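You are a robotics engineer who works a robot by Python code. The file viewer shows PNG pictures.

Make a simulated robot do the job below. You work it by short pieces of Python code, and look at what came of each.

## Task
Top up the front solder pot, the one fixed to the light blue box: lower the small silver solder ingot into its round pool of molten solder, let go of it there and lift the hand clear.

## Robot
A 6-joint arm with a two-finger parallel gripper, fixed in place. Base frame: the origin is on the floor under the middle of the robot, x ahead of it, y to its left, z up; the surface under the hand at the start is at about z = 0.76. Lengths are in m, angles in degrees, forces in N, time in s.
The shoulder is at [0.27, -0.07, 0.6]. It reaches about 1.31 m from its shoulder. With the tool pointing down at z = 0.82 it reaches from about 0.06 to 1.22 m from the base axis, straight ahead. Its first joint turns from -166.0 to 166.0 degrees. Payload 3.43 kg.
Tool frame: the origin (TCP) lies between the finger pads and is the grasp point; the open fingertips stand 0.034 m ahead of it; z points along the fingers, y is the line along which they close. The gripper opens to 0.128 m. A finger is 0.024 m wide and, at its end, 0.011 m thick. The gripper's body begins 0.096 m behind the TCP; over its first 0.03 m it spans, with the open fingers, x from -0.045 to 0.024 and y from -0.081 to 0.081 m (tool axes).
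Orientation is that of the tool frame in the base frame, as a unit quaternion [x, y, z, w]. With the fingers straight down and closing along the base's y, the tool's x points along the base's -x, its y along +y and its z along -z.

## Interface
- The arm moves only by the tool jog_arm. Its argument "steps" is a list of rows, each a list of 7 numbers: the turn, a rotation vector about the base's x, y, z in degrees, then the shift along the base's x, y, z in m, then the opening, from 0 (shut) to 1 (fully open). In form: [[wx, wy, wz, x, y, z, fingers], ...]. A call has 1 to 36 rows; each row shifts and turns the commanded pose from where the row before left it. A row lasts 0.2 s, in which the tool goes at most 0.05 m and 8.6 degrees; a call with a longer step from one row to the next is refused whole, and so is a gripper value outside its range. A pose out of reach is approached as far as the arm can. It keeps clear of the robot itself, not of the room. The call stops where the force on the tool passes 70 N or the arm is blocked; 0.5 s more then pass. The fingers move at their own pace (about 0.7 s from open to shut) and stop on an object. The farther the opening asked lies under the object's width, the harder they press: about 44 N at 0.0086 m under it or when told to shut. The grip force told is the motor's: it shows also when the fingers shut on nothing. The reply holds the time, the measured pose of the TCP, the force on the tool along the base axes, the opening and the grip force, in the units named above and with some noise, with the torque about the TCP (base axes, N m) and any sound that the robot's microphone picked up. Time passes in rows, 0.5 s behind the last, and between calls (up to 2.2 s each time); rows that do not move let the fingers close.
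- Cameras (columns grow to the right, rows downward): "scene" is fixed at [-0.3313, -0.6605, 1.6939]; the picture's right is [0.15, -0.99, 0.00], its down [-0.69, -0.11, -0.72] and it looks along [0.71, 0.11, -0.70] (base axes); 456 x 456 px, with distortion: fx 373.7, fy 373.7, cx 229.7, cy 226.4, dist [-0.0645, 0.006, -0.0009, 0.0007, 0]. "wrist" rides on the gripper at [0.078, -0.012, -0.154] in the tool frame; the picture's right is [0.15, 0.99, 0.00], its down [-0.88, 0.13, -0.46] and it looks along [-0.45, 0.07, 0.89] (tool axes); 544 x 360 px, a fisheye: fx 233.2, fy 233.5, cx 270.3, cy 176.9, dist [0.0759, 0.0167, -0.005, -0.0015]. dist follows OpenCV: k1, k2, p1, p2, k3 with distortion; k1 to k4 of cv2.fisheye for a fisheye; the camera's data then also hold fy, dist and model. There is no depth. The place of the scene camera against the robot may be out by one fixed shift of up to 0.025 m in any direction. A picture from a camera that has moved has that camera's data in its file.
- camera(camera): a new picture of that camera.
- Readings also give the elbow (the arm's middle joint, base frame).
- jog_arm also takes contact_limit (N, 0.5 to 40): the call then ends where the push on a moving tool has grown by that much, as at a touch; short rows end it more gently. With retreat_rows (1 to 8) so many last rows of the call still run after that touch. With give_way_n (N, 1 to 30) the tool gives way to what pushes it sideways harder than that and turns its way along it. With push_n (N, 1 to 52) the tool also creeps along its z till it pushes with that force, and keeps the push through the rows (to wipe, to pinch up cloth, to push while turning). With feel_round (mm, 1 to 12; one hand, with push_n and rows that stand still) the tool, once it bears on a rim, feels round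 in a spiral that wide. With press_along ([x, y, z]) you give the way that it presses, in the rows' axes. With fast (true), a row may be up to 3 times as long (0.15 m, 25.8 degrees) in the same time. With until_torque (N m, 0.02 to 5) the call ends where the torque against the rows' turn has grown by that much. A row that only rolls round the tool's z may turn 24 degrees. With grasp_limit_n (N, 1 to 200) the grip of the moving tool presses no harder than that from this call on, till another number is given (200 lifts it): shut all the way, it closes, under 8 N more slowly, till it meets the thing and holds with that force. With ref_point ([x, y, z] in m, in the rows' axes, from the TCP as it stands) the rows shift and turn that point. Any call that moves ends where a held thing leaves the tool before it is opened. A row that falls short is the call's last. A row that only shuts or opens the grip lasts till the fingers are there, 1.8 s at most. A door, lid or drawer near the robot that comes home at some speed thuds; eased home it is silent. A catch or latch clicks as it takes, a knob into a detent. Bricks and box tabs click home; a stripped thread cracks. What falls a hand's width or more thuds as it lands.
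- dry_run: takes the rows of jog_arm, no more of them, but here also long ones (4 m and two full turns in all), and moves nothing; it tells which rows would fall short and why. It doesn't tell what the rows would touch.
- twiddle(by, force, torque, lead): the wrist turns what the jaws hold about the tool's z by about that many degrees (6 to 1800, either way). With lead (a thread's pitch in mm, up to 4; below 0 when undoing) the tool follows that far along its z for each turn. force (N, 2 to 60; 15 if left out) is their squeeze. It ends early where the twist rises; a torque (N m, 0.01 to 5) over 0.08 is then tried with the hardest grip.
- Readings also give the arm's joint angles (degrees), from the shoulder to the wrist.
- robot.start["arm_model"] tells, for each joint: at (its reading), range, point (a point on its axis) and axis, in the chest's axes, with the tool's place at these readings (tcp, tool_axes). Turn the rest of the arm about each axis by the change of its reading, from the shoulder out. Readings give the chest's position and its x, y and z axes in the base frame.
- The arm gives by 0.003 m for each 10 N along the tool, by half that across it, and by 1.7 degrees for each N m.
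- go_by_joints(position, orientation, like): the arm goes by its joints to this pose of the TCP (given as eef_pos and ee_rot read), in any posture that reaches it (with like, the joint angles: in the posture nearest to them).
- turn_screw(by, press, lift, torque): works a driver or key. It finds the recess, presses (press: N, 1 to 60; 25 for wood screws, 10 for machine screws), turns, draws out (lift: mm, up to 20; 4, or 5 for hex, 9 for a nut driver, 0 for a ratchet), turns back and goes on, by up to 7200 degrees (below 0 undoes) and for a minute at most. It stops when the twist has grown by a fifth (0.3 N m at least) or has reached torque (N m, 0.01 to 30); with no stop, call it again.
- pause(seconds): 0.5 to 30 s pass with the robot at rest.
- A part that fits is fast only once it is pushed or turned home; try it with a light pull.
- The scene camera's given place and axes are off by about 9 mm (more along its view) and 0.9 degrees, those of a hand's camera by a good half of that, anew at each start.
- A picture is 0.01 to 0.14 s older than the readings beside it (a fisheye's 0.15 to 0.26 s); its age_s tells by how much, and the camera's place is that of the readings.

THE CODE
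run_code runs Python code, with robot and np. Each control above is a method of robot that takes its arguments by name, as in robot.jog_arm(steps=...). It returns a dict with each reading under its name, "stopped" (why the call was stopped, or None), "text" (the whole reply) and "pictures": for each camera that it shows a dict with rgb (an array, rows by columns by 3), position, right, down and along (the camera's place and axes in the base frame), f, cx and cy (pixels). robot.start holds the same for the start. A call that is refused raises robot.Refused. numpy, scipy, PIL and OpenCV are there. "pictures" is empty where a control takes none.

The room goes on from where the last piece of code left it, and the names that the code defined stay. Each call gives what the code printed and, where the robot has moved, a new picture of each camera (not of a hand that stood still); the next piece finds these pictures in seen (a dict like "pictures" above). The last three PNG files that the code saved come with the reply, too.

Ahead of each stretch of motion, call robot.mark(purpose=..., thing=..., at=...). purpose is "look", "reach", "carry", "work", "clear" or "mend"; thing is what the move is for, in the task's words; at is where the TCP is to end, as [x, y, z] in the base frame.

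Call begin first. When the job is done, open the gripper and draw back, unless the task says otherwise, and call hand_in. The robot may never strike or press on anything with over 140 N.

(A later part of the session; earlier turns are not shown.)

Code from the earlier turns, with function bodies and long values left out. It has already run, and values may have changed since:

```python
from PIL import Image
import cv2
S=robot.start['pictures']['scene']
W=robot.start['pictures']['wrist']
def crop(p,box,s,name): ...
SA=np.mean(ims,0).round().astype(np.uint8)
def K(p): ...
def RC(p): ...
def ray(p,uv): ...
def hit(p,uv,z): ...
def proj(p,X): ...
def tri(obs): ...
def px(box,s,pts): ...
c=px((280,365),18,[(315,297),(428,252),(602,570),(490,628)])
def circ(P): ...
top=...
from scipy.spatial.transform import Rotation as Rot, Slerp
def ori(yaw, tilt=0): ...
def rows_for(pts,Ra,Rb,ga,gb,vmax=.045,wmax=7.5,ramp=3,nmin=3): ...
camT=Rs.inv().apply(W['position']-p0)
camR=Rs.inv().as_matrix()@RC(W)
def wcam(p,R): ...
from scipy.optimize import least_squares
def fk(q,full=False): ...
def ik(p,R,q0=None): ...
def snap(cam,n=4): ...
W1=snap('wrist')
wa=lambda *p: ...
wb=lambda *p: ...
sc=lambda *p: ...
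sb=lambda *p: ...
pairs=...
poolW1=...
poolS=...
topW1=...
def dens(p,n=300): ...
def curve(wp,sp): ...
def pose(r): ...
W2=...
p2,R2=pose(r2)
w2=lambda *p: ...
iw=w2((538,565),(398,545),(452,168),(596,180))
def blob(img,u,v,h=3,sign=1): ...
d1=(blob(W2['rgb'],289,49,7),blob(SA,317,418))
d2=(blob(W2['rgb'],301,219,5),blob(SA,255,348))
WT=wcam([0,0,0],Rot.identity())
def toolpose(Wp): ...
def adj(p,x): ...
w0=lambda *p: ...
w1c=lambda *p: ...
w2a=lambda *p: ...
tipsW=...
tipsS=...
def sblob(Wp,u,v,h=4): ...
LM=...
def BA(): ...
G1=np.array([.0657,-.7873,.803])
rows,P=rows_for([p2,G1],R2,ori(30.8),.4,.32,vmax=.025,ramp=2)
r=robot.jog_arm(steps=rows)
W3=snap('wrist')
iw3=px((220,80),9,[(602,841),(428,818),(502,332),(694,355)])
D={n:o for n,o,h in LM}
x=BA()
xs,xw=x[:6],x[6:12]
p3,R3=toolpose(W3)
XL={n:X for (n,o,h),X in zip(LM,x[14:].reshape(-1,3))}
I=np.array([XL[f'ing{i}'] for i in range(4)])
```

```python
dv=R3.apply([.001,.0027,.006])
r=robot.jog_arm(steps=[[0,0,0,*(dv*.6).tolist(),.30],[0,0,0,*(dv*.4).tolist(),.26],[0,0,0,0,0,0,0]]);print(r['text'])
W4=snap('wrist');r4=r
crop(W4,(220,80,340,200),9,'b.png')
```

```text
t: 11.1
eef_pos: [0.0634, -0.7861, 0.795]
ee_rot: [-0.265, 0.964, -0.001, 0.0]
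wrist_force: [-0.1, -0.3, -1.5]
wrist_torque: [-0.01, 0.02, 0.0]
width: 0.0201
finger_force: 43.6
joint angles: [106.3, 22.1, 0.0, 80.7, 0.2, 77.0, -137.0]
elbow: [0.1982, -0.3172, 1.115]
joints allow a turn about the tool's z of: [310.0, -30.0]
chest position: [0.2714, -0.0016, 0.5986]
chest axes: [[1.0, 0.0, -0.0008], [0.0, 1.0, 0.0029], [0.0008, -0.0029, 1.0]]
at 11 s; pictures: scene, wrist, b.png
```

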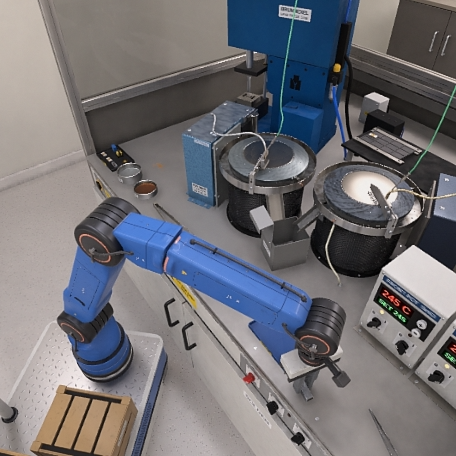

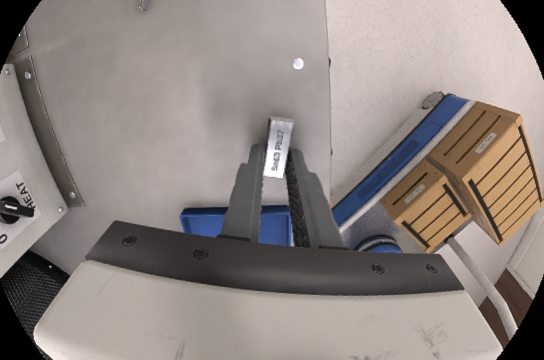

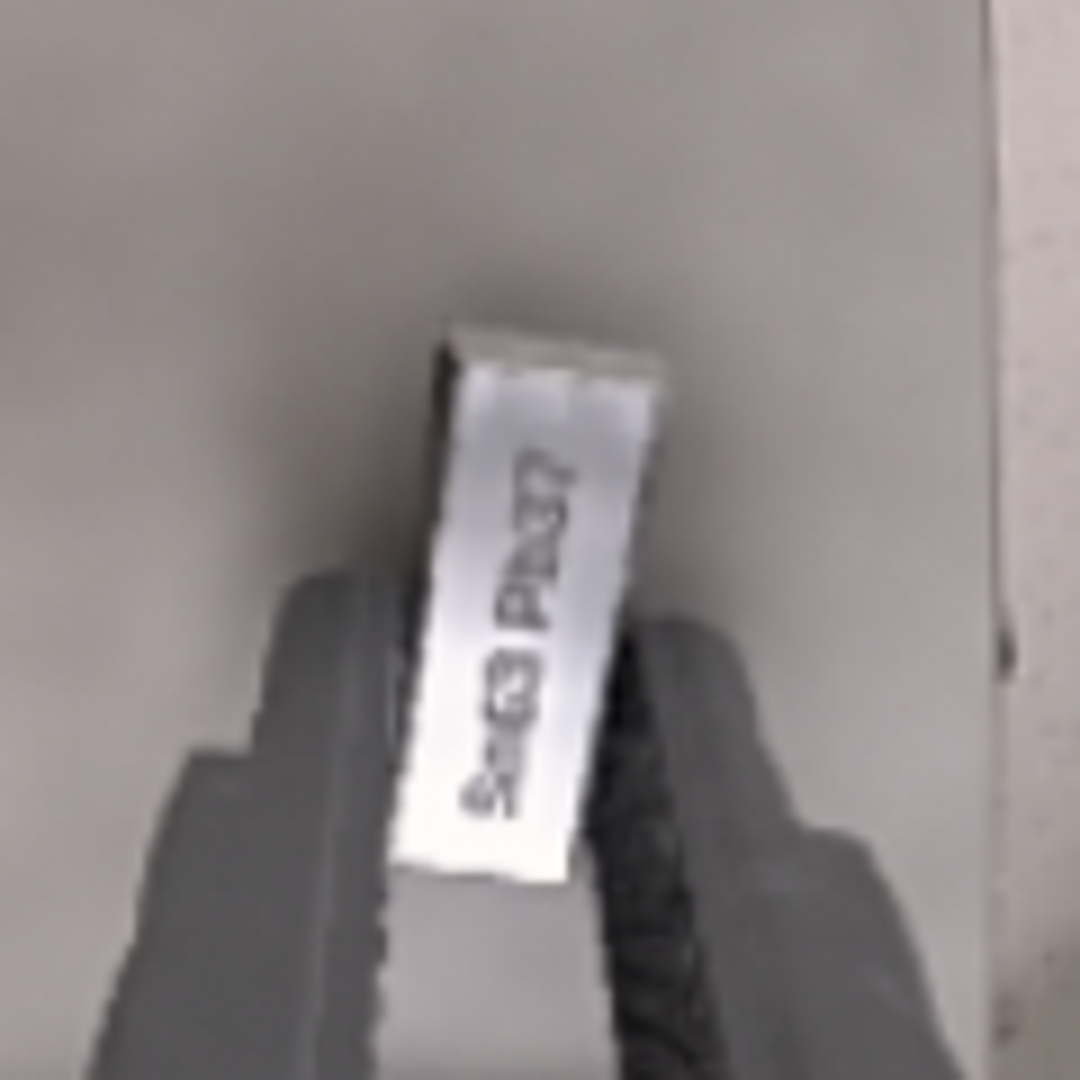

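```python
from scipy.spatial import cKDTree
Sa=adj(S,xs);W1a=adj(W1,xw)
def poolfit(views):
    def f(v): return np.concatenate([[np.linalg.norm(hit(p,u,v[2])[:2]-v[:2])-v[3] for u in us] for p,us in views])
    s=least_squares(f,[.71,-.63,1.015,.082]);return s.x,np.abs(s.fun).max()
print(poolfit([(W1a,poolW1),(Sa,poolS)]),poolfit([(W1a,topW1),(Sa,top)]))
PL=poolfit([(W1a,poolW1),(Sa,poolS)])[0]
sp=dens(sc((475,540),(490,450),(480,340),(440,240),(370,170),(220,122),(0,155))+sb((330,315),(275,295),(275,230),(262,165)),150)
for a in wb((390,595),(320,635),(265,700),(235,800),(232,900),(255,1020),(320,1140),(430,1255),(565,1340))+wa((990,1040),(1060,1085)):
    cc=[tri([(W1a,a),(Sa,b)]) for b in sp];e=np.array([np.linalg.norm(k[1]) for k in cc])
    idx=[i for i in range(150) if e[i]<2.5 and e[i]<=e[max(0,i-1):i+2].min()]
    print([(i,cc[i][0].round(3).tolist(),round(float(e[i]),1)) for i in idx])
sp=dens(sc((440,560),(470,470),(540,360),(590,290),(662,180),(720,80))+sb((752,200),(740,120),(748,0))+[(287,60),(292,25),(296,0)],200)
for a in wa((480,425),(237,410),(160,414),(80,435),(0,475)):
    cc=[tri([(W1a,a),(Sa,b)]) for b in sp];e=np.array([np.linalg.norm(k[1]) for k in cc]);print('g',cc[e.argmin()][0])
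for u in [(281,110),(282,86),(285,62),(291,26),(296,2)]:
    d=ray(Sa,u);print([Sa['position']+d*(xx-Sa['position'][0])/d[0] for xx in (.615,.68)])
print('blade tip',hit(W1a,wb((370,960))[0],PL[2]),hit(W1a,wb((345,830))[0],1.042))
```

```text
(array([ 0.7137, -0.6386,  1.0101,  0.0837]), np.float64(0.003045452938441412)) (array([ 0.7177, -0.639 ,  0.9972,  0.1356]), np.float64(0.007795090915040742))
[(0, [0.632, -0.63, 1.04], 1.8), (85, [0.579, -0.543, 1.149], 0.2), (138, [0.552, -0.497, 1.208], 0.7)]
[(5, [0.637, -0.633, 1.05], 0.2), (79, [0.587, -0.552, 1.147], 0.0), (141, [0.553, -0.497, 1.213], 0.2)]
[(14, [0.645, -0.632, 1.063], 0.3), (73, [0.597, -0.56, 1.144], 0.2), (145, [0.554, -0.495, 1.219], 0.1)]
[(22, [0.658, -0.628, 1.072], 0.0), (66, [0.615, -0.57, 1.137], 0.1), (149, [0.556, -0.491, 1.224], 2.4)]
[(29, [0.672, -0.623, 1.078], 0.1), (60, [0.635, -0.578, 1.127], 0.0)]
[(39, [0.685, -0.61, 1.086], 0.0), (45, [0.676, -0.601, 1.097], 0.5), (51, [0.667, -0.591, 1.107], 0.0)]
[(44, [0.706, -0.601, 1.079], 0.2), (45, [0.704, -0.599, 1.081], 0.2), (46, [0.703, -0.597, 1.083], 0.2)]
[(34, [0.766, -0.612, 1.029], 0.0), (44, [0.745, -0.597, 1.054], 1.5), (46, [0.74, -0.593, 1.059], 1.5), (56, [0.718, -0.578, 1.079], 0.1)]
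[(21, [0.844, -0.62, 0.955], 0.2), (67, [0.73, -0.555, 1.07], 0.2), (149, [0.6, -0.482, 1.2], 1.6)]
[(98, [0.754, -0.491, 1.043], 0.2), (131, [0.67, -0.47, 1.128], 0.5), (132, [0.669, -0.47, 1.13], 0.5)]
[(108, [0.762, -0.468, 1.039], 0.0), (126, [0.707, -0.46, 1.095], 0.2)]
g [ 0.6125 -0.6385  1.0886]
g [ 0.607  -0.6616  1.1371]
g [ 0.6068 -0.668   1.1512]
g [ 0.6094 -0.6732  1.1667]
g [ 0.6135 -0.675   1.1828]
[array([ 0.615 , -0.6702,  1.2129]), array([ 0.68  , -0.6696,  1.1803])]
[array([ 0.615 , -0.6677,  1.2803]), array([ 0.68  , -0.667 ,  1.2523])]
[array([ 0.615 , -0.6704,  1.3425]), array([ 0.68  , -0.6699,  1.3187])]
[array([ 0.615 , -0.6776,  1.4271]), array([ 0.68  , -0.6776,  1.4091])]
[array([ 0.615 , -0.6843,  1.4785]), array([ 0.68  , -0.6847,  1.464 ])]
blade tip [ 0.7206 -0.6457  1.0101] [ 0.6743 -0.6295  1.042 ]
at 11 s; pictures: none, as the robot has not moved
```

```python
def seg(pts,n=40): 
    pts=np.array(pts,float);return np.vstack([np.linspace(a,b,n) for a,b in zip(pts[:-1],pts[1:])])
OB={'white':seg([(.632,-.63,1.04),(.645,-.632,1.063),(.658,-.628,1.072),(.672,-.623,1.078),(.688,-.61,1.083),(.704,-.599,1.081),(.718,-.578,1.079),(.73,-.555,1.07),(.754,-.491,1.043),(.762,-.468,1.039)]),
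'green':np.vstack([seg([(.61,-.626,1.05),(.6125,-.6385,1.089),(.607,-.66,1.137),(.6135,-.675,1.183),(.62,-.67,1.21)]),seg([(.62,-.67,1.21),(.61,-.668,1.28),(.6,-.68,1.48)]),seg([(.62,-.67,1.21),(.645,-.668,1.28),(.68,-.68,1.46)])]),
'blade':np.vstack([seg([(.545,-.6,1.043),(.674,-.63,1.042),(.72,-.645,1.01)]),seg([(.6,-.612,1.01),(.72,-.645,1.01)])]),
'box':seg([(.706,-.455,1.035),(.75,-.33,1.035),(1.05,-.44,1.035),(1.0,-.57,1.035),(.706,-.455,1.035)])}
TR={k:cKDTree(v) for k,v in OB.items()}
def boxp(x,y,z,s=.005):
    g=np.meshgrid(*[np.linspace(a,b,max(2,int((b-a)/s)+1)) for a,b in (x,y,z)]);return np.c_[g[0].ravel(),g[1].ravel(),g[2].ravel()]
HP={'ingot':boxp((-.012,.037),(-.011,.011),(.0235,.04)),'fing':np.vstack([boxp((-.012,.012),(-.029,.029),(0,.034)),boxp((-.014,.014),(-.038,.038),(-.096,0))]),'body':boxp((-.045,.028),(-.07,.07),(-.15,-.096),.008),'cam':boxp((.03,.105),(-.03,.008),(-.195,-.145),.008)}
def clear(p,R,q0=None):
    q=ik(p,R,q0);_,_,J=fk(q,True);out={}
    for k,t in TR.items():
        ds={n:t.query(p+R.apply(h))[0].min() for n,h in HP.items()}
        ds['arm']=t.query(seg([J[4],J[5],J[6]],20))[0].min()-.062
        n=min(ds,key=ds.get);out[k]=(n,round(float(ds[n]),3))
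    return q,out
IC=np.array([.0125,0,.0315]);LOW=np.array([.037,0,.039])
def relpose(cxy,yaw,tilt,depth=.006):
    R=ori(yaw,tilt);p=np.r_[np.array(cxy)-R.apply(IC)[:2],PL[2]-depth-R.apply(LOW)[2]];return p,R
for cxy,yaw in [((.758,-.638),-40),((.758,-.645),-40),((.758,-.645),-55),((.758,-.635),-55),((.757,-.652),-25),((.754,-.66),-30),((.76,-.648),-70)]:
    p,R=relpose(cxy,yaw,-22);pts=p+R.apply(HP['ingot'])
    print(cxy,yaw,p,'rim',round(PL[3]-np.linalg.norm(pts[:,:2]-PL[:2],axis=1).max(),3),'tip',round((p+R.apply([.011,0,.034]))[2]-PL[2],4),*clear(p,R))
```

```text
(0.758, -0.638) -40 [ 0.7578 -0.6379  1.0542] rim 0.012 tip 0.0084 [ 50.7  14.7   0.   63.5   4.   80.2 -10.6] {'white': ('fing', 0.037), 'green': ('arm', 0.036), 'blade': ('ingot', 0.019), 'box': ('fing', 0.112)}
(0.758, -0.645) -40 [ 0.7578 -0.6449  1.0542] rim 0.011 tip 0.0084 [ 51.1  15.3   0.   62.6   4.2  80.5 -11. ] {'white': ('fing', 0.042), 'green': ('arm', 0.03), 'blade': ('ingot', 0.015), 'box': ('fing', 0.119)}
(0.758, -0.645) -55 [ 0.7579 -0.6448  1.0542] rim 0.012 tip 0.0084 [48.9 15.2  0.  62.7 -2.3 80.2  6. ] {'white': ('fing', 0.039), 'green': ('arm', 0.052), 'blade': ('ingot', 0.02), 'box': ('body', 0.117)}
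(0.758, -0.635) -55 [ 0.7579 -0.6348  1.0542] rim 0.015 tip 0.0084 [48.4 14.3  0.  64.  -2.5 79.9  6.6] {'white': ('fing', 0.031), 'green': ('arm', 0.06), 'blade': ('fing', 0.019), 'box': ('fing', 0.11)}
(0.757, -0.652) -25 [ 0.7568 -0.6519  1.0542] rim 0.011 tip 0.0084 [ 53.5  16.9   0.   60.2  10.4  83.4 -27.9] {'white': ('fing', 0.039), 'green': ('arm', -0.0), 'blade': ('ingot', 0.013), 'box': ('fing', 0.127)}
(0.754, -0.66) -30 [ 0.7538 -0.6599  1.0542] rim 0.011 tip 0.0084 [ 53.5  17.1   0.   60.1   8.7  82.6 -23. ] {'white': ('fing', 0.044), 'green': ('arm', -0.001), 'blade': ('ingot', 0.014), 'box': ('fing', 0.135)}
(0.76, -0.648) -70 [ 0.7599 -0.6478  1.0542] rim 0.012 tip 0.0084 [46.9 16.4  0.  61.1 -8.5 82.3 22.7] {'white': ('fing', 0.034), 'green': ('body', 0.066), 'blade': ('fing', 0.021), 'box': ('body', 0.119)}
at 11 s; pictures: none, as the robot has not moved
```

```python
p4,R4=pose(r4)
pR,RR=relpose((.757,-.642),-58,-24)
H=np.array([pR[0],pR[1],1.145])
rows,P=rows_for([p4,p4+[.006,.006,.045],(.12,-.725,.935),(.30,-.555,1.08),(.52,-.45,1.165),(.66,-.495,1.18),(.73,-.59,1.17),H],R4,RR,0,0,vmax=.042,ramp=4)
n=len(rows);s=np.clip((np.arange(n+1)-2)/(n*.78-2),0,1);s=s*s*(3-2*s)
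Rk=[ori(30.8+(-58-30.8)*a,-24*a) for a in s];Rk[0]=Rk[1]=Rk[2]=R4
for i in range(n): rows[i][:3]=(Rk[i+1]*Rk[i].inv()).as_rotvec(degrees=True).tolist()
q=r4['joint angles']
for i in range(0,n+1):
    q,o=clear(P[i],Rk[i],q);print(i,P[i].round(3),q,o if i>12 else '')
print(np.linalg.norm(np.array(rows)[:,:3],axis=1).max(),robot.dry_run(steps=rows)['text'])
```

```text
0 [ 0.063 -0.786  0.795] [ 106.1   22.5    0.    80.6    0.1   76.9 -136.9] 
1 [ 0.064 -0.786  0.801] [ 106.1   22.3    0.    80.1    0.1   77.5 -136.8] 
2 [ 0.066 -0.784  0.818] [ 106.    21.9    0.    78.8    0.1   79.2 -136.7] 
3 [ 0.07  -0.779  0.844] [ 105.7   21.2    0.    76.8    0.1   82.2 -136. ] 
4 [ 0.082 -0.766  0.877] [ 105.2   19.5    0.    75.3    0.5   85.6 -133.7] 
5 [ 0.1   -0.746  0.909] [ 104.4   17.2    0.    75.     1.1   88.7 -130.2] 
6 [ 0.122 -0.723  0.937] [ 103.5   14.7    0.    75.3    1.9   91.4 -125.6] 
7 [ 0.144 -0.7    0.963] [ 102.5   12.2    0.    75.8    3.1   93.9 -120. ] 
8 [ 0.168 -0.675  0.987] [ 101.4    9.5    0.    76.4    4.5   96.  -113.6] 
9 [ 0.193 -0.65   1.009] [ 100.1    6.9    0.    77.3    6.2   97.8 -106.5] 
10 [ 0.22  -0.625  1.029] [ 98.7   4.1   0.   78.3   8.   98.9 -98.6] 
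11 [ 0.247 -0.6    1.048] [ 97.    1.2   0.   79.4   9.9  99.6 -90.2] 
12 [ 0.276 -0.575  1.066] [ 95.   -1.7   0.   80.6  11.5  99.6 -81.3] 
13 [ 0.305 -0.551  1.083] [ 92.4  -4.6   0.   81.7  12.9  99.1 -71.9] {'white': ('ingot', 0.315), 'green': ('ingot', 0.293), 'blade': ('ingot', 0.223), 'box': ('fing', 0.381)}
14 [ 0.335 -0.527  1.099] [ 89.1  -7.4   0.   82.6  13.6  98.1 -62. ] {'white': ('ingot', 0.292), 'green': ('ingot', 0.27), 'blade': ('ingot', 0.2), 'box': ('fing', 0.346)}
15 [ 0.367 -0.505  1.115] [ 84.9  -9.9   0.   83.2  13.5  96.7 -51.6] {'white': ('ingot', 0.272), 'green': ('ingot', 0.25), 'blade': ('ingot', 0.182), 'box': ('fing', 0.312)}
16 [ 0.401 -0.485  1.129] [ 79.6 -11.8   0.   83.2  12.4  95.  -40.6] {'white': ('ingot', 0.255), 'green': ('ingot', 0.233), 'blade': ('ingot', 0.169), 'box': ('fing', 0.279)}
17 [ 0.437 -0.468  1.143] [ 73.1 -12.9   0.   82.7  10.1  93.2 -29.2] {'white': ('ingot', 0.239), 'green': ('ingot', 0.218), 'blade': ('ingot', 0.159), 'box': ('fing', 0.247)}
18 [ 0.475 -0.456  1.154] [ 66.  -13.    0.   81.5   6.8  91.7 -18. ] {'white': ('ingot', 0.224), 'green': ('ingot', 0.203), 'blade': ('ingot', 0.154), 'box': ('fing', 0.215)}
19 [ 0.515 -0.45   1.164] [ 58.9 -12.    0.   79.6   3.1  90.5  -7.6] {'white': ('ingot', 0.208), 'green': ('ingot', 0.189), 'blade': ('fing', 0.152), 'box': ('fing', 0.184)}
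20 [ 0.556 -0.452  1.171] [53.  -9.7  0.  77.  -0.4 89.8  1. ] {'white': ('fing', 0.184), 'green': ('fing', 0.173), 'blade': ('fing', 0.151), 'box': ('fing', 0.157)}
21 [ 0.597 -0.461  1.176] [48.6 -6.6  0.  73.7 -3.1 89.6  7.2] {'white': ('fing', 0.152), 'green': ('fing', 0.156), 'blade': ('fing', 0.152), 'box': ('fing', 0.134)}
22 [ 0.635 -0.478  1.179] [46.  -2.8  0.  69.6 -4.7 89.8 10.8] {'white': ('ingot', 0.121), 'green': ('fing', 0.14), 'blade': ('fing', 0.15), 'box': ('ingot', 0.117)}
23 [ 0.668 -0.502  1.18 ] [45.2  1.5  0.  64.6 -5.2 90.4 11.7] {'white': ('ingot', 0.093), 'green': ('fing', 0.126), 'blade': ('fing', 0.141), 'box': ('ingot', 0.105)}
24 [ 0.696 -0.534  1.18 ] [45.5  6.1  0.  59.1 -5.1 91.2 11.4] {'white': ('ingot', 0.073), 'green': ('body', 0.096), 'blade': ('fing', 0.127), 'box': ('ingot', 0.11)}
25 [ 0.718 -0.569  1.176] [46.3 10.6  0.  53.9 -4.7 91.9 10.5] {'white': ('ingot', 0.052), 'green': ('body', 0.062), 'blade': ('fing', 0.109), 'box': ('ingot', 0.121)}
26 [ 0.735 -0.6    1.166] [47.2 14.3  0.  50.  -4.4 92.   9.7] {'white': ('ingot', 0.035), 'green': ('body', 0.044), 'blade': ('ingot', 0.093), 'box': ('ingot', 0.132)}
27 [ 0.747 -0.622  1.155] [47.8 16.7  0.  48.  -4.1 91.6  9.2] {'white': ('ingot', 0.036), 'green': ('body', 0.038), 'blade': ('ingot', 0.084), 'box': ('ingot', 0.14)}
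28 [ 0.754 -0.636  1.148] [48.1 18.2  0.  46.8 -4.  91.3  8.9] {'white': ('ingot', 0.044), 'green': ('body', 0.036), 'blade': ('ingot', 0.08), 'box': ('ingot', 0.145)}
29 [ 0.756 -0.641  1.145] [48.3 18.7  0.  46.4 -3.9 91.2  8.8] {'white': ('ingot', 0.048), 'green': ('body', 0.037), 'blade': ('ingot', 0.079), 'box': ('ingot', 0.148)}
6.683760310516267 every row is in reach
at 11 s; pictures: scene, wrist
```

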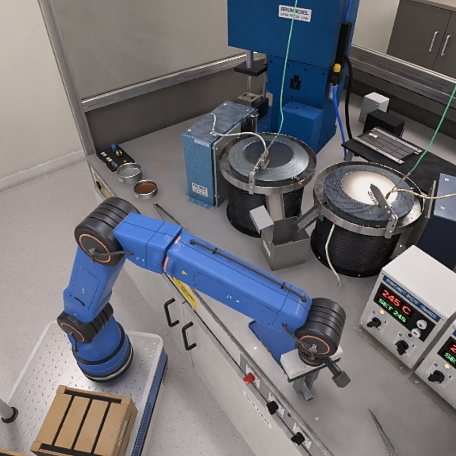

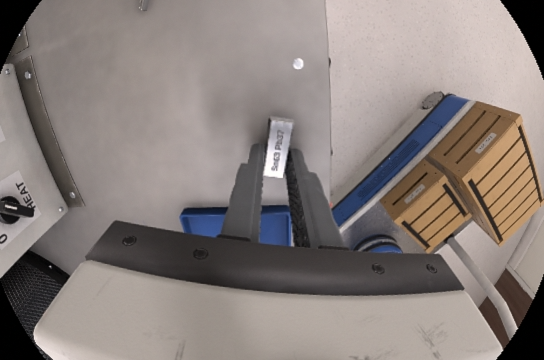

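```python
robot.mark(purpose='carry',thing='small silver solder ingot into the pool of the front solder pot',at=pR.round(4).tolist())
r=robot.jog_arm(steps=rows);print(r['text'])
W5=snap('wrist');S5=snap('scene');r5=r
crop(W5,(0,0,544,360),2.5,'a.png');crop(W5,(170,0,400,200),6,'b.png');crop(S5,(190,20,330,200),7,'c.png')
```

```text
t: 17.3
eef_pos: [0.7587, -0.6418, 1.1443]
ee_rot: [0.472, 0.857, -0.101, 0.182]
wrist_force: [-0.1, -0.7, -1.9]
wrist_torque: [0.03, -0.03, 0.01]
width: 0.0201
finger_force: 44.0
joint angles: [48.2, 18.6, 0.0, 46.0, -3.9, 91.4, 8.6]
elbow: [0.4221, -0.237, 1.1283]
joints allow a turn about the tool's z of: [160.0, -180.0]
chest position: [0.2719, -0.0013, 0.5984]
chest axes: [[1.0, -0.0001, -0.0016], [0.0001, 1.0, 0.0023], [0.0016, -0.0023, 1.0]]
at 17 s; pictures: scene, wrist, a.png, b.png, c.png
```

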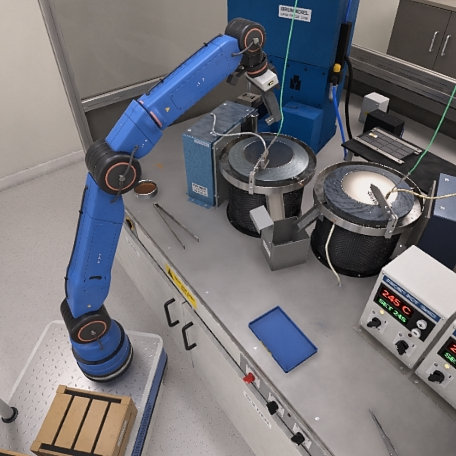

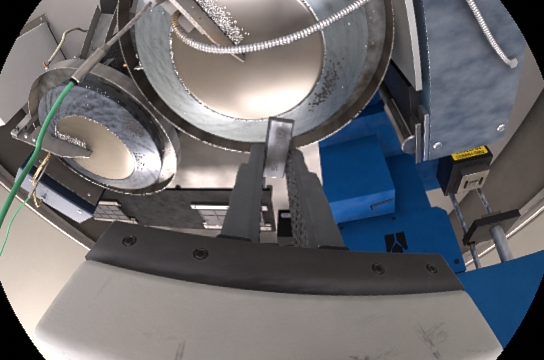

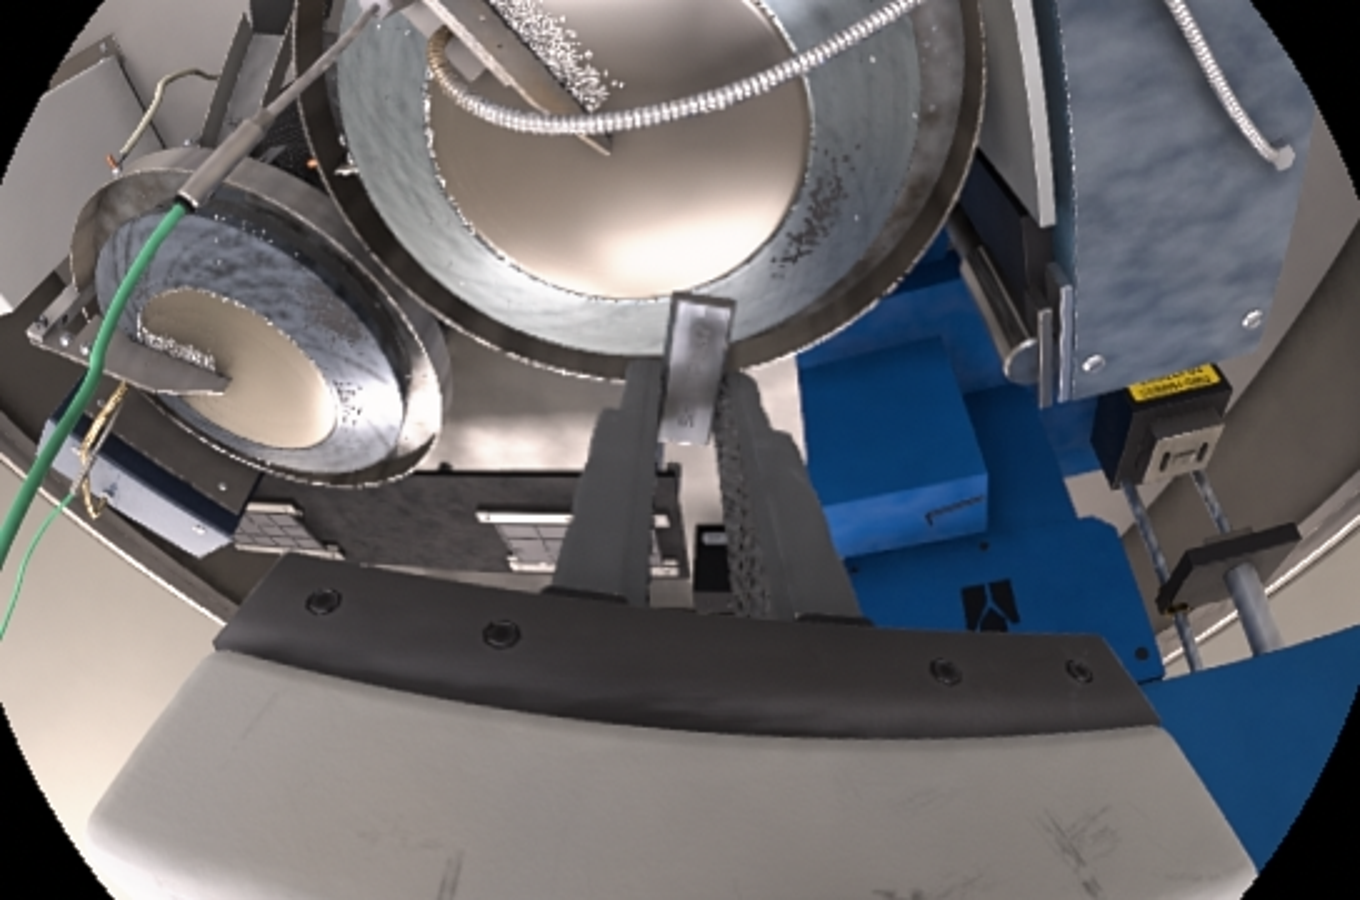

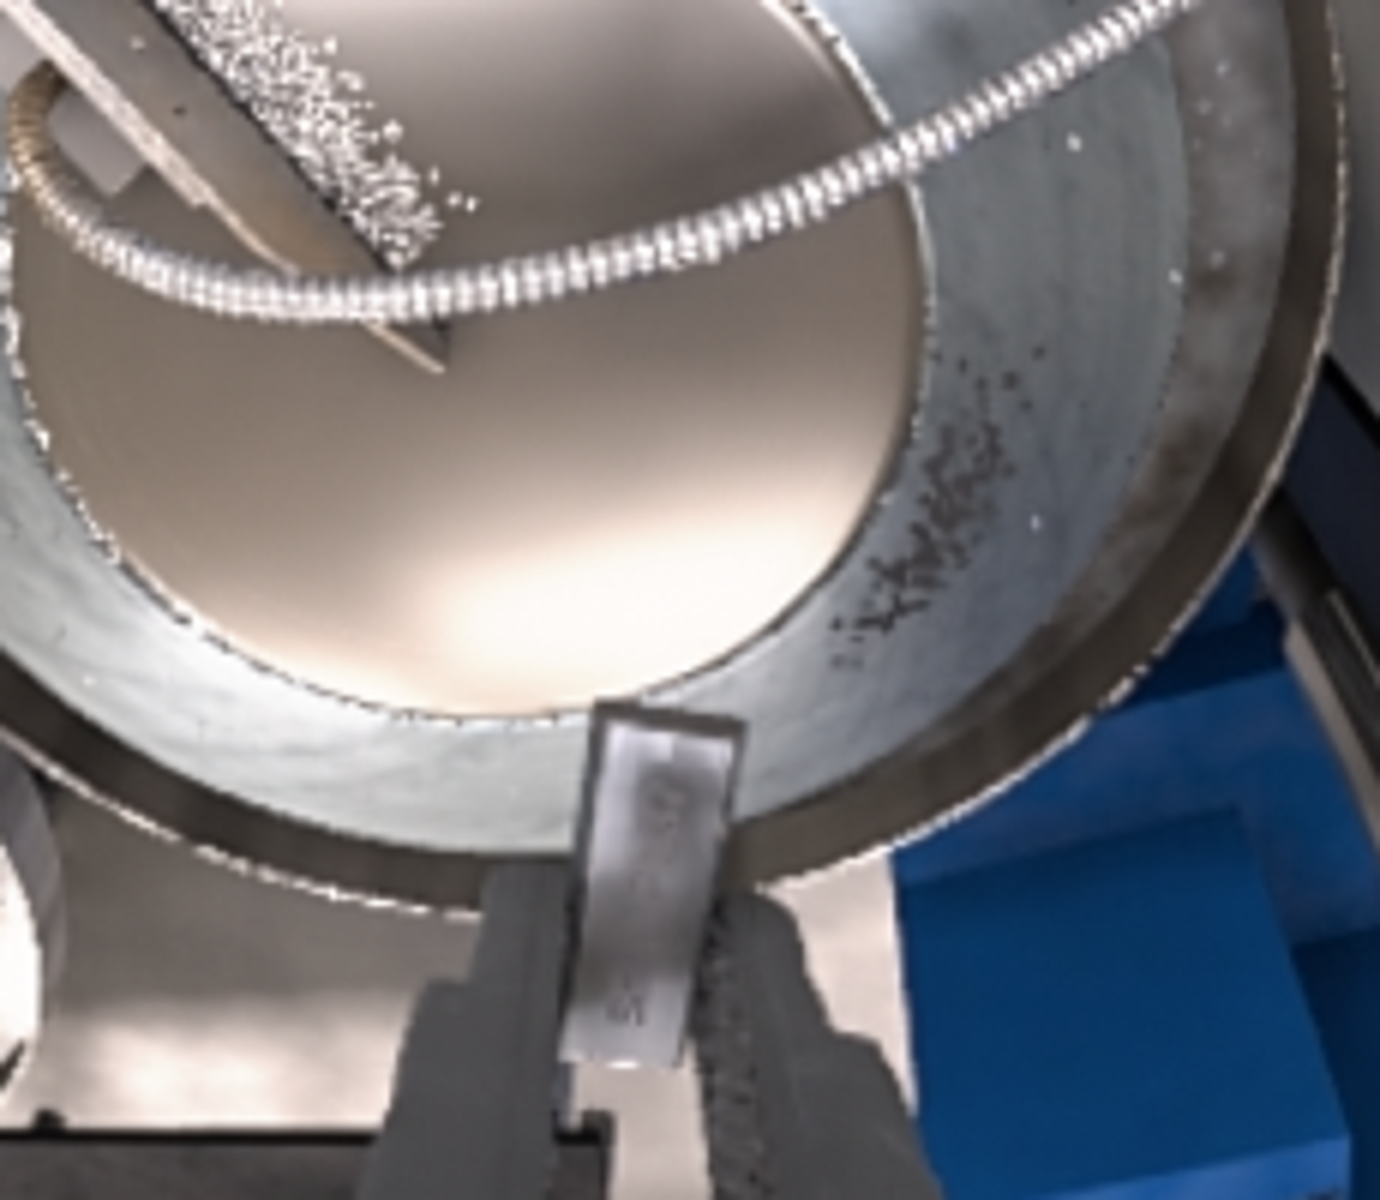

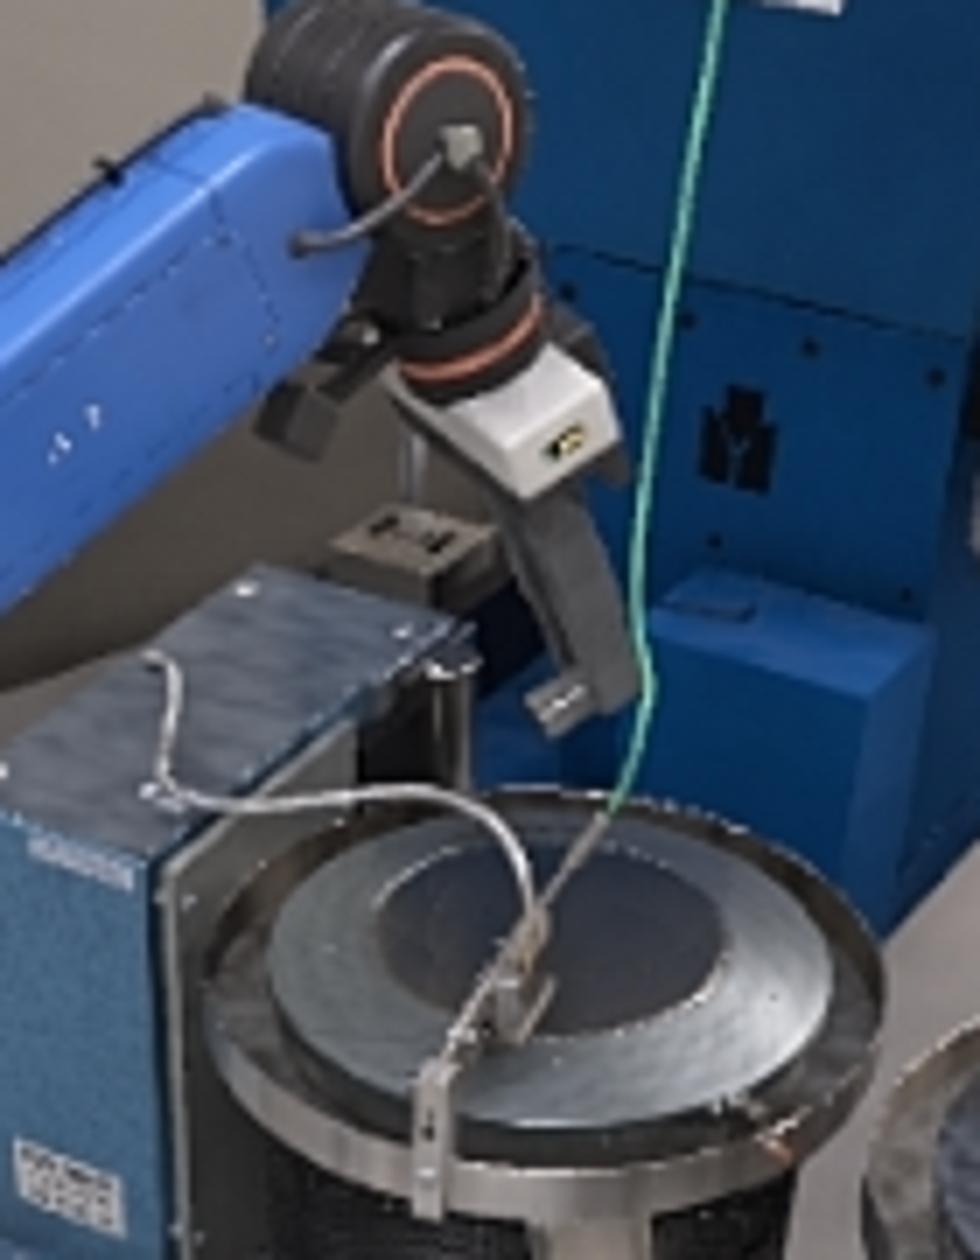

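```python
w5=lambda *p:px((170,0),6,p);s5=lambda *p:px((190,20),7,p)
poolW5=w5((8,310),(38,430),(110,552),(190,622),(300,688),(400,715),(500,722),(580,712),(700,672),(800,600),(885,495),(922,390),(930,290),(915,195),(880,108),(835,42),(795,3))
D['probe top'].append((W5,w0((185,202))[0]));D['orange'].append((W5,w0((309,162))[0]));D['nut'].append((W5,w0((377,8))[0]))
LM.append(('bs1',[(W5,w0((1094,363))[0]),(S,sb((508,140))[0])],None))
LM.append(('bs2',[(W5,w0((1253,320))[0]),(S,sb((351,98))[0])],None))
LM.append(('btip',[(W5,w5((440,370))[0]),(W1,wb((367,958))[0])],None))
LM.append(('pb1',[(W5,w0((987,475))[0]),(S,sb((757,140))[0])],None))
LM.append(('orange2',[(W5,w0((111,160))[0]),(S,px((300,140),7,[(237,565)])[0])],None))
x=BA();xs,xw=x[:6],x[6:12]
Sa=adj(S,xs);W1a=adj(W1,xw);W5a=adj(W5,xw)
print(poolfit([(W1a,poolW1),(Sa,poolS),(W5a,poolW5)]),poolfit([(W1a,poolW1),(W5a,poolW5)]),poolfit([(Sa,poolS),(W5a,poolW5)]))
p5,R5=toolpose(W5);print(p5)
def overlay(P,cam,box,s,curves,name):
    im=np.array(Image.fromarray(P['rgb']).crop(box).resize((int((box[2]-box[0])*s),int((box[3]-box[1])*s)),Image.BICUBIC))
    for C,col in curves:
        for u in proj(cam,C): cv2.circle(im,(int((u[0]+.5-box[0])*s),int((u[1]+.5-box[1])*s)),2,col,-1)
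    Image.fromarray(im).save(name)
PL=poolfit([(W1a,poolW1),(Sa,poolS),(W5a,poolW5)])[0]
th=np.linspace(0,2*np.pi,60);ring=np.c_[PL[0]+PL[3]*np.cos(th),PL[1]+PL[3]*np.sin(th),np.full(60,PL[2])]
ib=seg([(-.012,-.011,.039),(.037,-.011,.039),(.037,.011,.039),(-.012,.011,.039),(-.012,-.011,.039)],8)
it=seg([(-.012,-.009,.0235),(.036,-.009,.0235),(.036,.009,.0235),(-.012,.009,.0235),(-.012,-.009,.0235)],8)
cv=[(ring,(255,0,0)),(p5+R5.apply(ib),(0,255,0)),(p5+R5.apply(it),(255,255,0)),(pR+RR.apply(ib),(0,0,255))]
overlay(W5,W5a,(170,0,400,200),6,cv,'a.png');overlay(S5,Sa,(235,100,305,180),14,cv,'b.png');crop(S5,(235,100,305,180),14,'c.png')
```

```text
scene [ 0.0175  0.0066 -0.0061] [-0.087  -0.3075  0.9194] wrist [-0.0044  0.0002  0.0015] [-0.4361 -0.2981  0.3145] a,zt [0.0112 0.756 ] 0.0019096088933680377 rms 0.776899444510818
d1 [-0.0089 -0.8225  0.7573] [array([0.5, 0.9]), array([-0.8,  0.1]), array([-0.7, -0.8])]
d2 [ 0.155 -0.661  0.757] [array([0.1, 0.1]), array([0.1, 0. ])]
stain [ 0.9474 -0.1656  0.7562] [array([-0. ,  0.1]), array([-0.1,  0.6])]
d4 [ 0.4852 -0.3321  0.7568] [array([ 0.1, -0.4]), array([-0. , -0.7])]
tw1 [ 0.5249 -0.426   0.7631] [array([-0.4, -0. ]), array([-0.4,  0. ])]
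tw2 [ 0.4839 -0.3865  0.7611] [array([-0.4, -0.1]), array([-0.3,  0. ])]
foot1 [ 0.6979 -0.4291  0.7569] [array([ 0.6, -0.2]), array([ 0.4, -0.5])]
foot2 [ 0.7373 -0.3387  0.7569] [array([ 0.3, -0.2]), array([ 0.2, -0.3])]
probe top [ 0.6044 -0.6637  1.1398] [array([-0.2, -0.1]), array([-0., -0.]), array([ 0.1, -0.1])]
nut [ 0.6078 -0.6305  1.0537] [array([-1.6, -0.5]), array([ 1.1, -0.2]), array([ 0.7, -0.8])]
post top [ 0.5484 -0.6033  1.0443] [array([-0.2,  0.1]), array([-0.3,  0.2])]
post screw [ 0.5407 -0.6007  0.9955] [array([-0.4,  0.1]), array([-0.4,  0.3])]
orange [ 0.5831 -0.7538  0.9907] [array([-0.5, -0.7]), array([ 0.1, -0.2]), array([ 0.7, -0.3])]
plate [ 0.7054 -0.4564  1.0341] [array([-0.6,  0.1]), array([-1.3,  0.4])]
ing0 [ 0.069  -0.7747  0.7745] [array([0.3, 0.3]), array([0.2, 0.1]), array([-0.2, -0.1])]
ing1 [ 0.077  -0.7899  0.7761] [array([1. , 0.2]), array([0.2, 0. ]), array([-0.5, -0.1])]
ing2 [ 0.0365 -0.8136  0.776 ] [array([0.8, 0.5]), array([ 0.1, -0.3]), array([-0.3, -0.5])]
ing3 [ 0.0276 -0.7991  0.774 ] [array([0.4, 1. ]), array([ 0.1, -0.3]), array([-0.1, -0.8])]
lamp [ 0.2308 -0.9738  0.8781] [array([0.1, 0.4]), array([0.4, 0.3])]
tray1 [ 0.0933 -0.7473  0.7647] [array([ 0.2, -0.1]), array([-0.1,  1.1]), array([-0.4,  0.5])]
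tray2 [ 0.1683 -0.826   0.7582] [array([0.8, 0.5]), array([-0.1,  0.4]), array([-1.1, -0.2])]
fscrew [ 0.244  -0.9453  0.76  ] [array([1.7, 0.4]), array([ 0.1, -0.1]), array([-0.7, -0.3])]
btray [ 0.9534 -0.0481  0.7698] [array([-0.2,  0.1]), array([-0.6,  0.1])]
fscrew2 [ 0.1441 -1.0434  0.76  ] [array([0.9, 0.6]), array([-0.6, -0.4]), array([ 0.1, -0. ])]
pscrew [ 0.2591 -0.9471  0.7761] [array([0.7, 0.6]), array([-0.6, -0.4])]
pscrew2 [ 0.1469 -1.061   0.7732] [array([0.2, 0.7]), array([-0.2, -0.5])]
bs1 [ 0.9517 -0.5458  1.0392] [array([ 0.1, -0.2]), array([ 0.5, -0.2])]
bs2 [ 1.0024 -0.4537  1.0316] [array([ 0.3, -0. ]), array([0.6, 0.2])]
btip [ 0.7053 -0.6393  1.0294] [array([ 0.7, -0.3]), array([-1.7, -0.8])]
pb1 [ 1.1175 -0.6749  0.9632] [array([0., 0.]), array([-0.,  0.])]
orange2 [ 0.446  -0.8422  0.9798] [array([-0. ,  0.5]), array([-0.4,  0.3])]
[ 1.4  0.4 -0.2 -0.4 -1.   2.1 -0.8 -0.7 -0.4  0.1  2.   2.2  1.1  1.5
 -2.2 -0.6  1.   1.6 -0.5 -1.1  0.4 -0.1 -1.3 -0.5  0.6  0.2  1.8 -0.9
 -0.7 -0.7]
(array([ 0.7072, -0.6414,  1.015 ,  0.0829]), np.float64(0.0039606558565567496)) (array([ 0.7071, -0.6411,  1.0157,  0.0827]), np.float64(0.003311726307494184)) (array([ 0.7059, -0.6416,  1.0156,  0.0827]), np.float64(0.0031360355272127133))
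[ 0.7579 -0.6437  1.1451]
at 17 s; pictures: a.png, b.png, c.png
```

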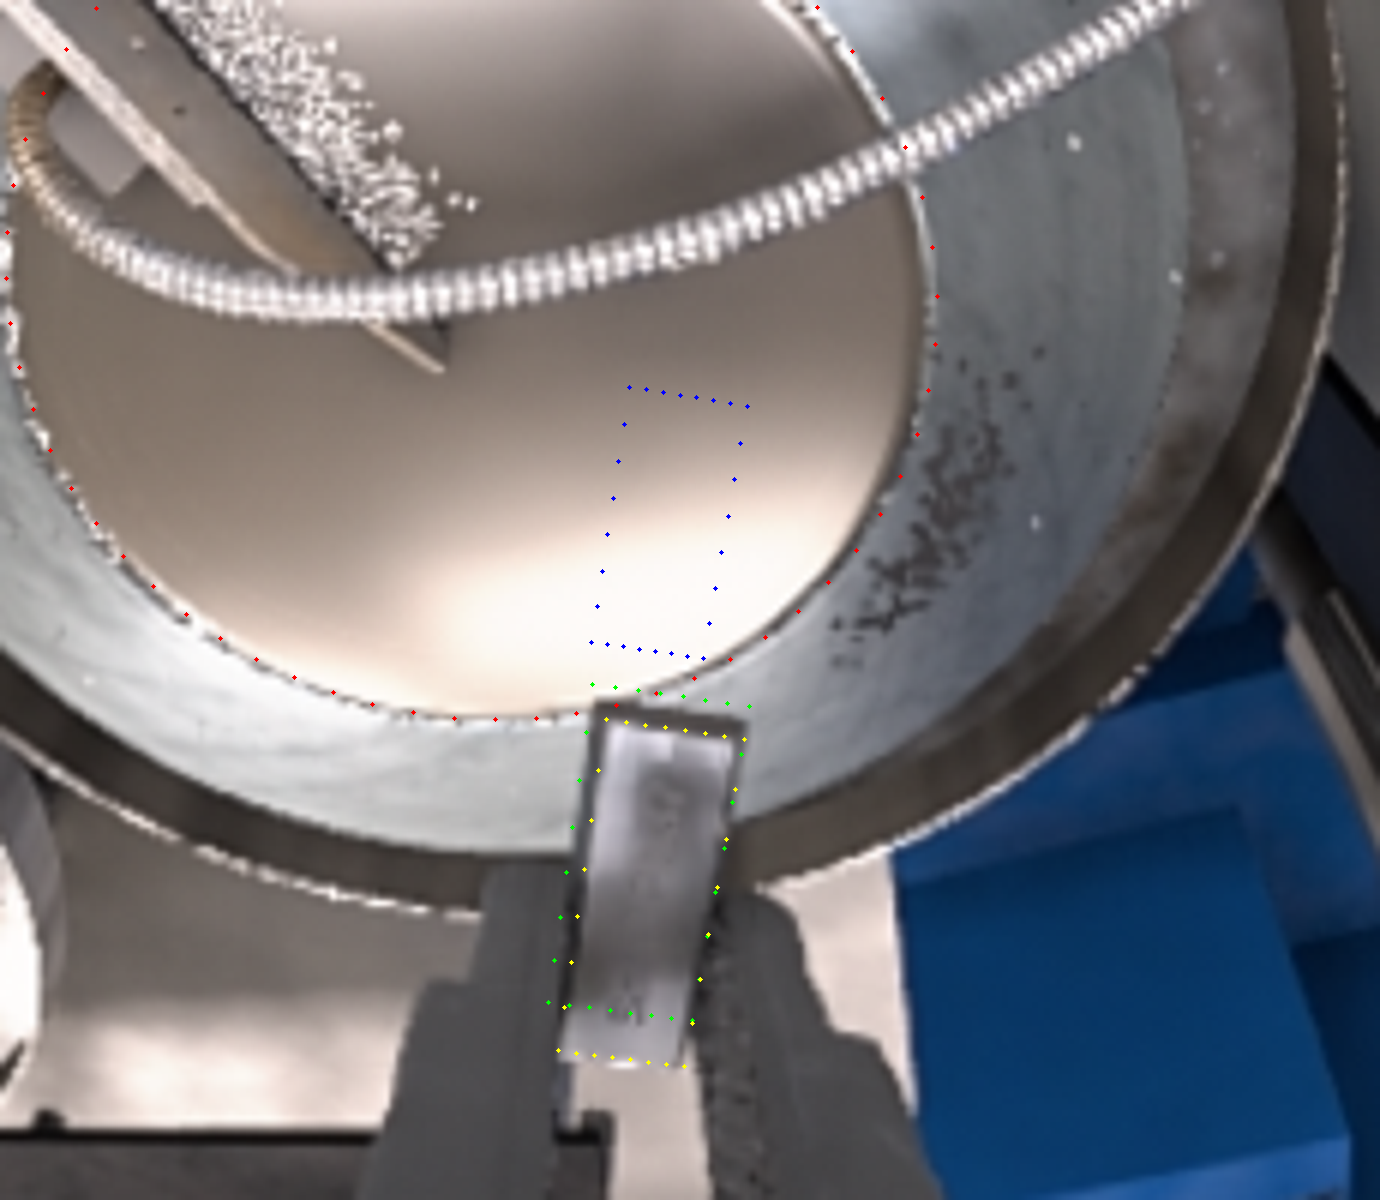

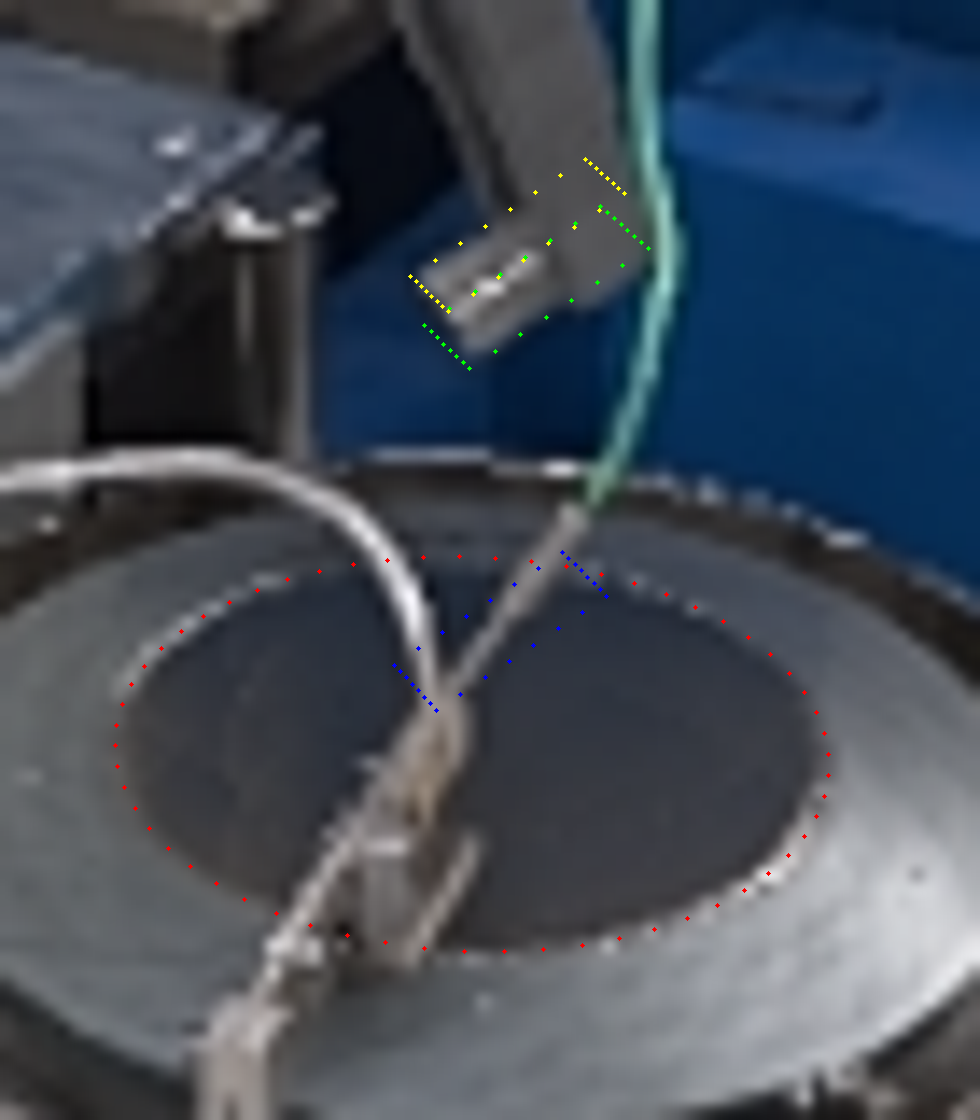

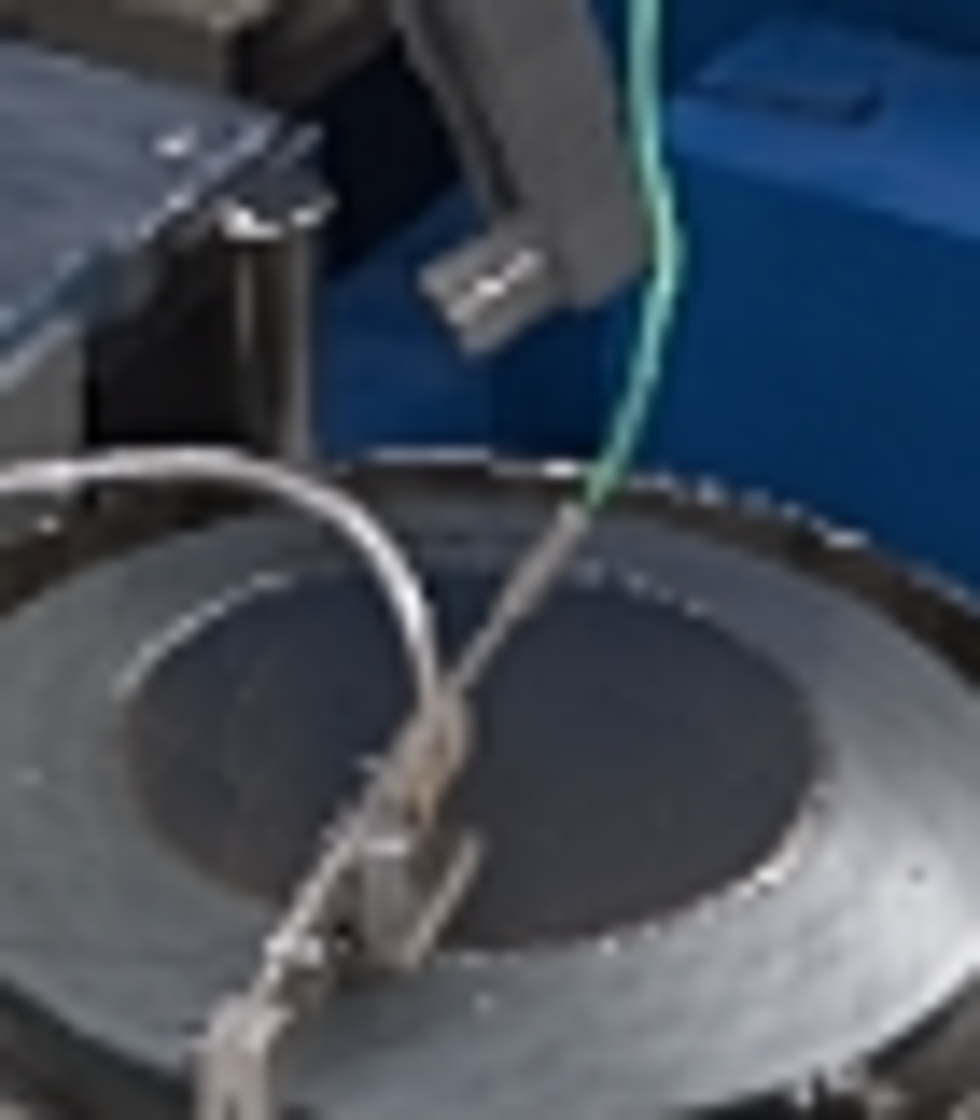

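```python
sp=dens(sc((475,540),(490,450),(480,340),(440,240),(370,170),(220,122),(0,155))+sb((330,315),(275,295)),150)
ww=[]
for a in w5((25,130),(80,235),(200,290),(350,300),(520,280),(700,238),(900,155),(1160,10)):
    cc=[tri([(W5a,a),(Sa,b)]) for b in sp];e=np.array([np.linalg.norm(k[1])+ (99 if not 1.02<k[0][2]<1.12 else 0) for k in cc]);i=e.argmin();ww.append(cc[i][0]);print(i,cc[i][0],e[i].round(1))
TR['white2']=cKDTree(seg(ww))
TR['blade']=cKDTree(np.vstack([seg([(.545,-.6,1.045),(.67,-.632,1.046),(.706,-.64,1.03),(.706,-.64,1.015),(.6,-.614,1.015)])]))
A=np.array([.745,-.645,1.074])
for p in [p5,(p5+A)/2,A,A-[0,0,.016]]: print(p,clear(p,R5)[1])
ok=min(v[1] for p in [(p5+A)/2,A,A-[0,0,.016]] for v in clear(p,R5)[1].values())>.015
if ok:
    rows,P=rows_for([(p5+pose(r5)[0])/2,A],R5,R5,0,0,vmax=.02,ramp=2)
    r=robot.jog_arm(steps=rows);print(r['text'])
    W6=snap('wrist');S6=snap('scene');r6=r
    crop(W6,(140,20,400,230),5,'a.png');crop(S6,(235,100,305,180),14,'c.png')
```

```text
6 [ 0.6324 -0.6346  1.0529] 0.2
30 [ 0.6505 -0.6294  1.0809] 0.0
35 [ 0.6668 -0.6266  1.0792] 1.2
24 [ 0.685  -0.6302  1.0495] 0.1
59 [ 0.6976 -0.5985  1.0866] 0.1
70 [ 0.7109 -0.5814  1.0833] 0.0
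84 [ 0.7231 -0.5593  1.0749] 0.2
105 [ 0.7374 -0.5248  1.0571] 0.5
[ 0.7579 -0.6437  1.1451] {'white': ('ingot', 0.051), 'green': ('body', 0.037), 'blade': ('ingot', 0.072), 'box': ('ingot', 0.15), 'white2': ('ingot', 0.054)}
[ 0.7514 -0.6443  1.1095] {'white': ('ingot', 0.041), 'green': ('body', 0.038), 'blade': ('ingot', 0.039), 'box': ('fing', 0.14), 'white2': ('ingot', 0.041)}
[ 0.745 -0.645  1.074] {'white': ('fing', 0.037), 'green': ('body', 0.044), 'blade': ('ingot', 0.02), 'box': ('fing', 0.129), 'white2': ('fing', 0.037)}
[ 0.745 -0.645  1.058] {'white': ('fing', 0.031), 'green': ('body', 0.049), 'blade': ('ingot', 0.019), 'box': ('body', 0.12), 'white2': ('fing', 0.031)}
t: 19.0
eef_pos: [0.7442, -0.6442, 1.0748]
ee_rot: [0.472, 0.857, -0.101, 0.182]
wrist_force: [-0.8, 0.2, -0.9]
wrist_torque: [0.01, -0.01, 0.0]
width: 0.0201
finger_force: 44.2
joint angles: [49.2, 13.4, 0.0, 62.6, -3.6, 80.0, 8.3]
elbow: [0.385, -0.2035, 1.147]
joints allow a turn about the tool's z of: [160.0, -180.0]
chest position: [0.2718, -0.0011, 0.5984]
chest axes: [[1.0, 0.0, -0.0016], [0.0, 1.0, 0.0021], [0.0016, -0.0021, 1.0]]
at 19 s; pictures: scene, wrist, a.png, c.png
```

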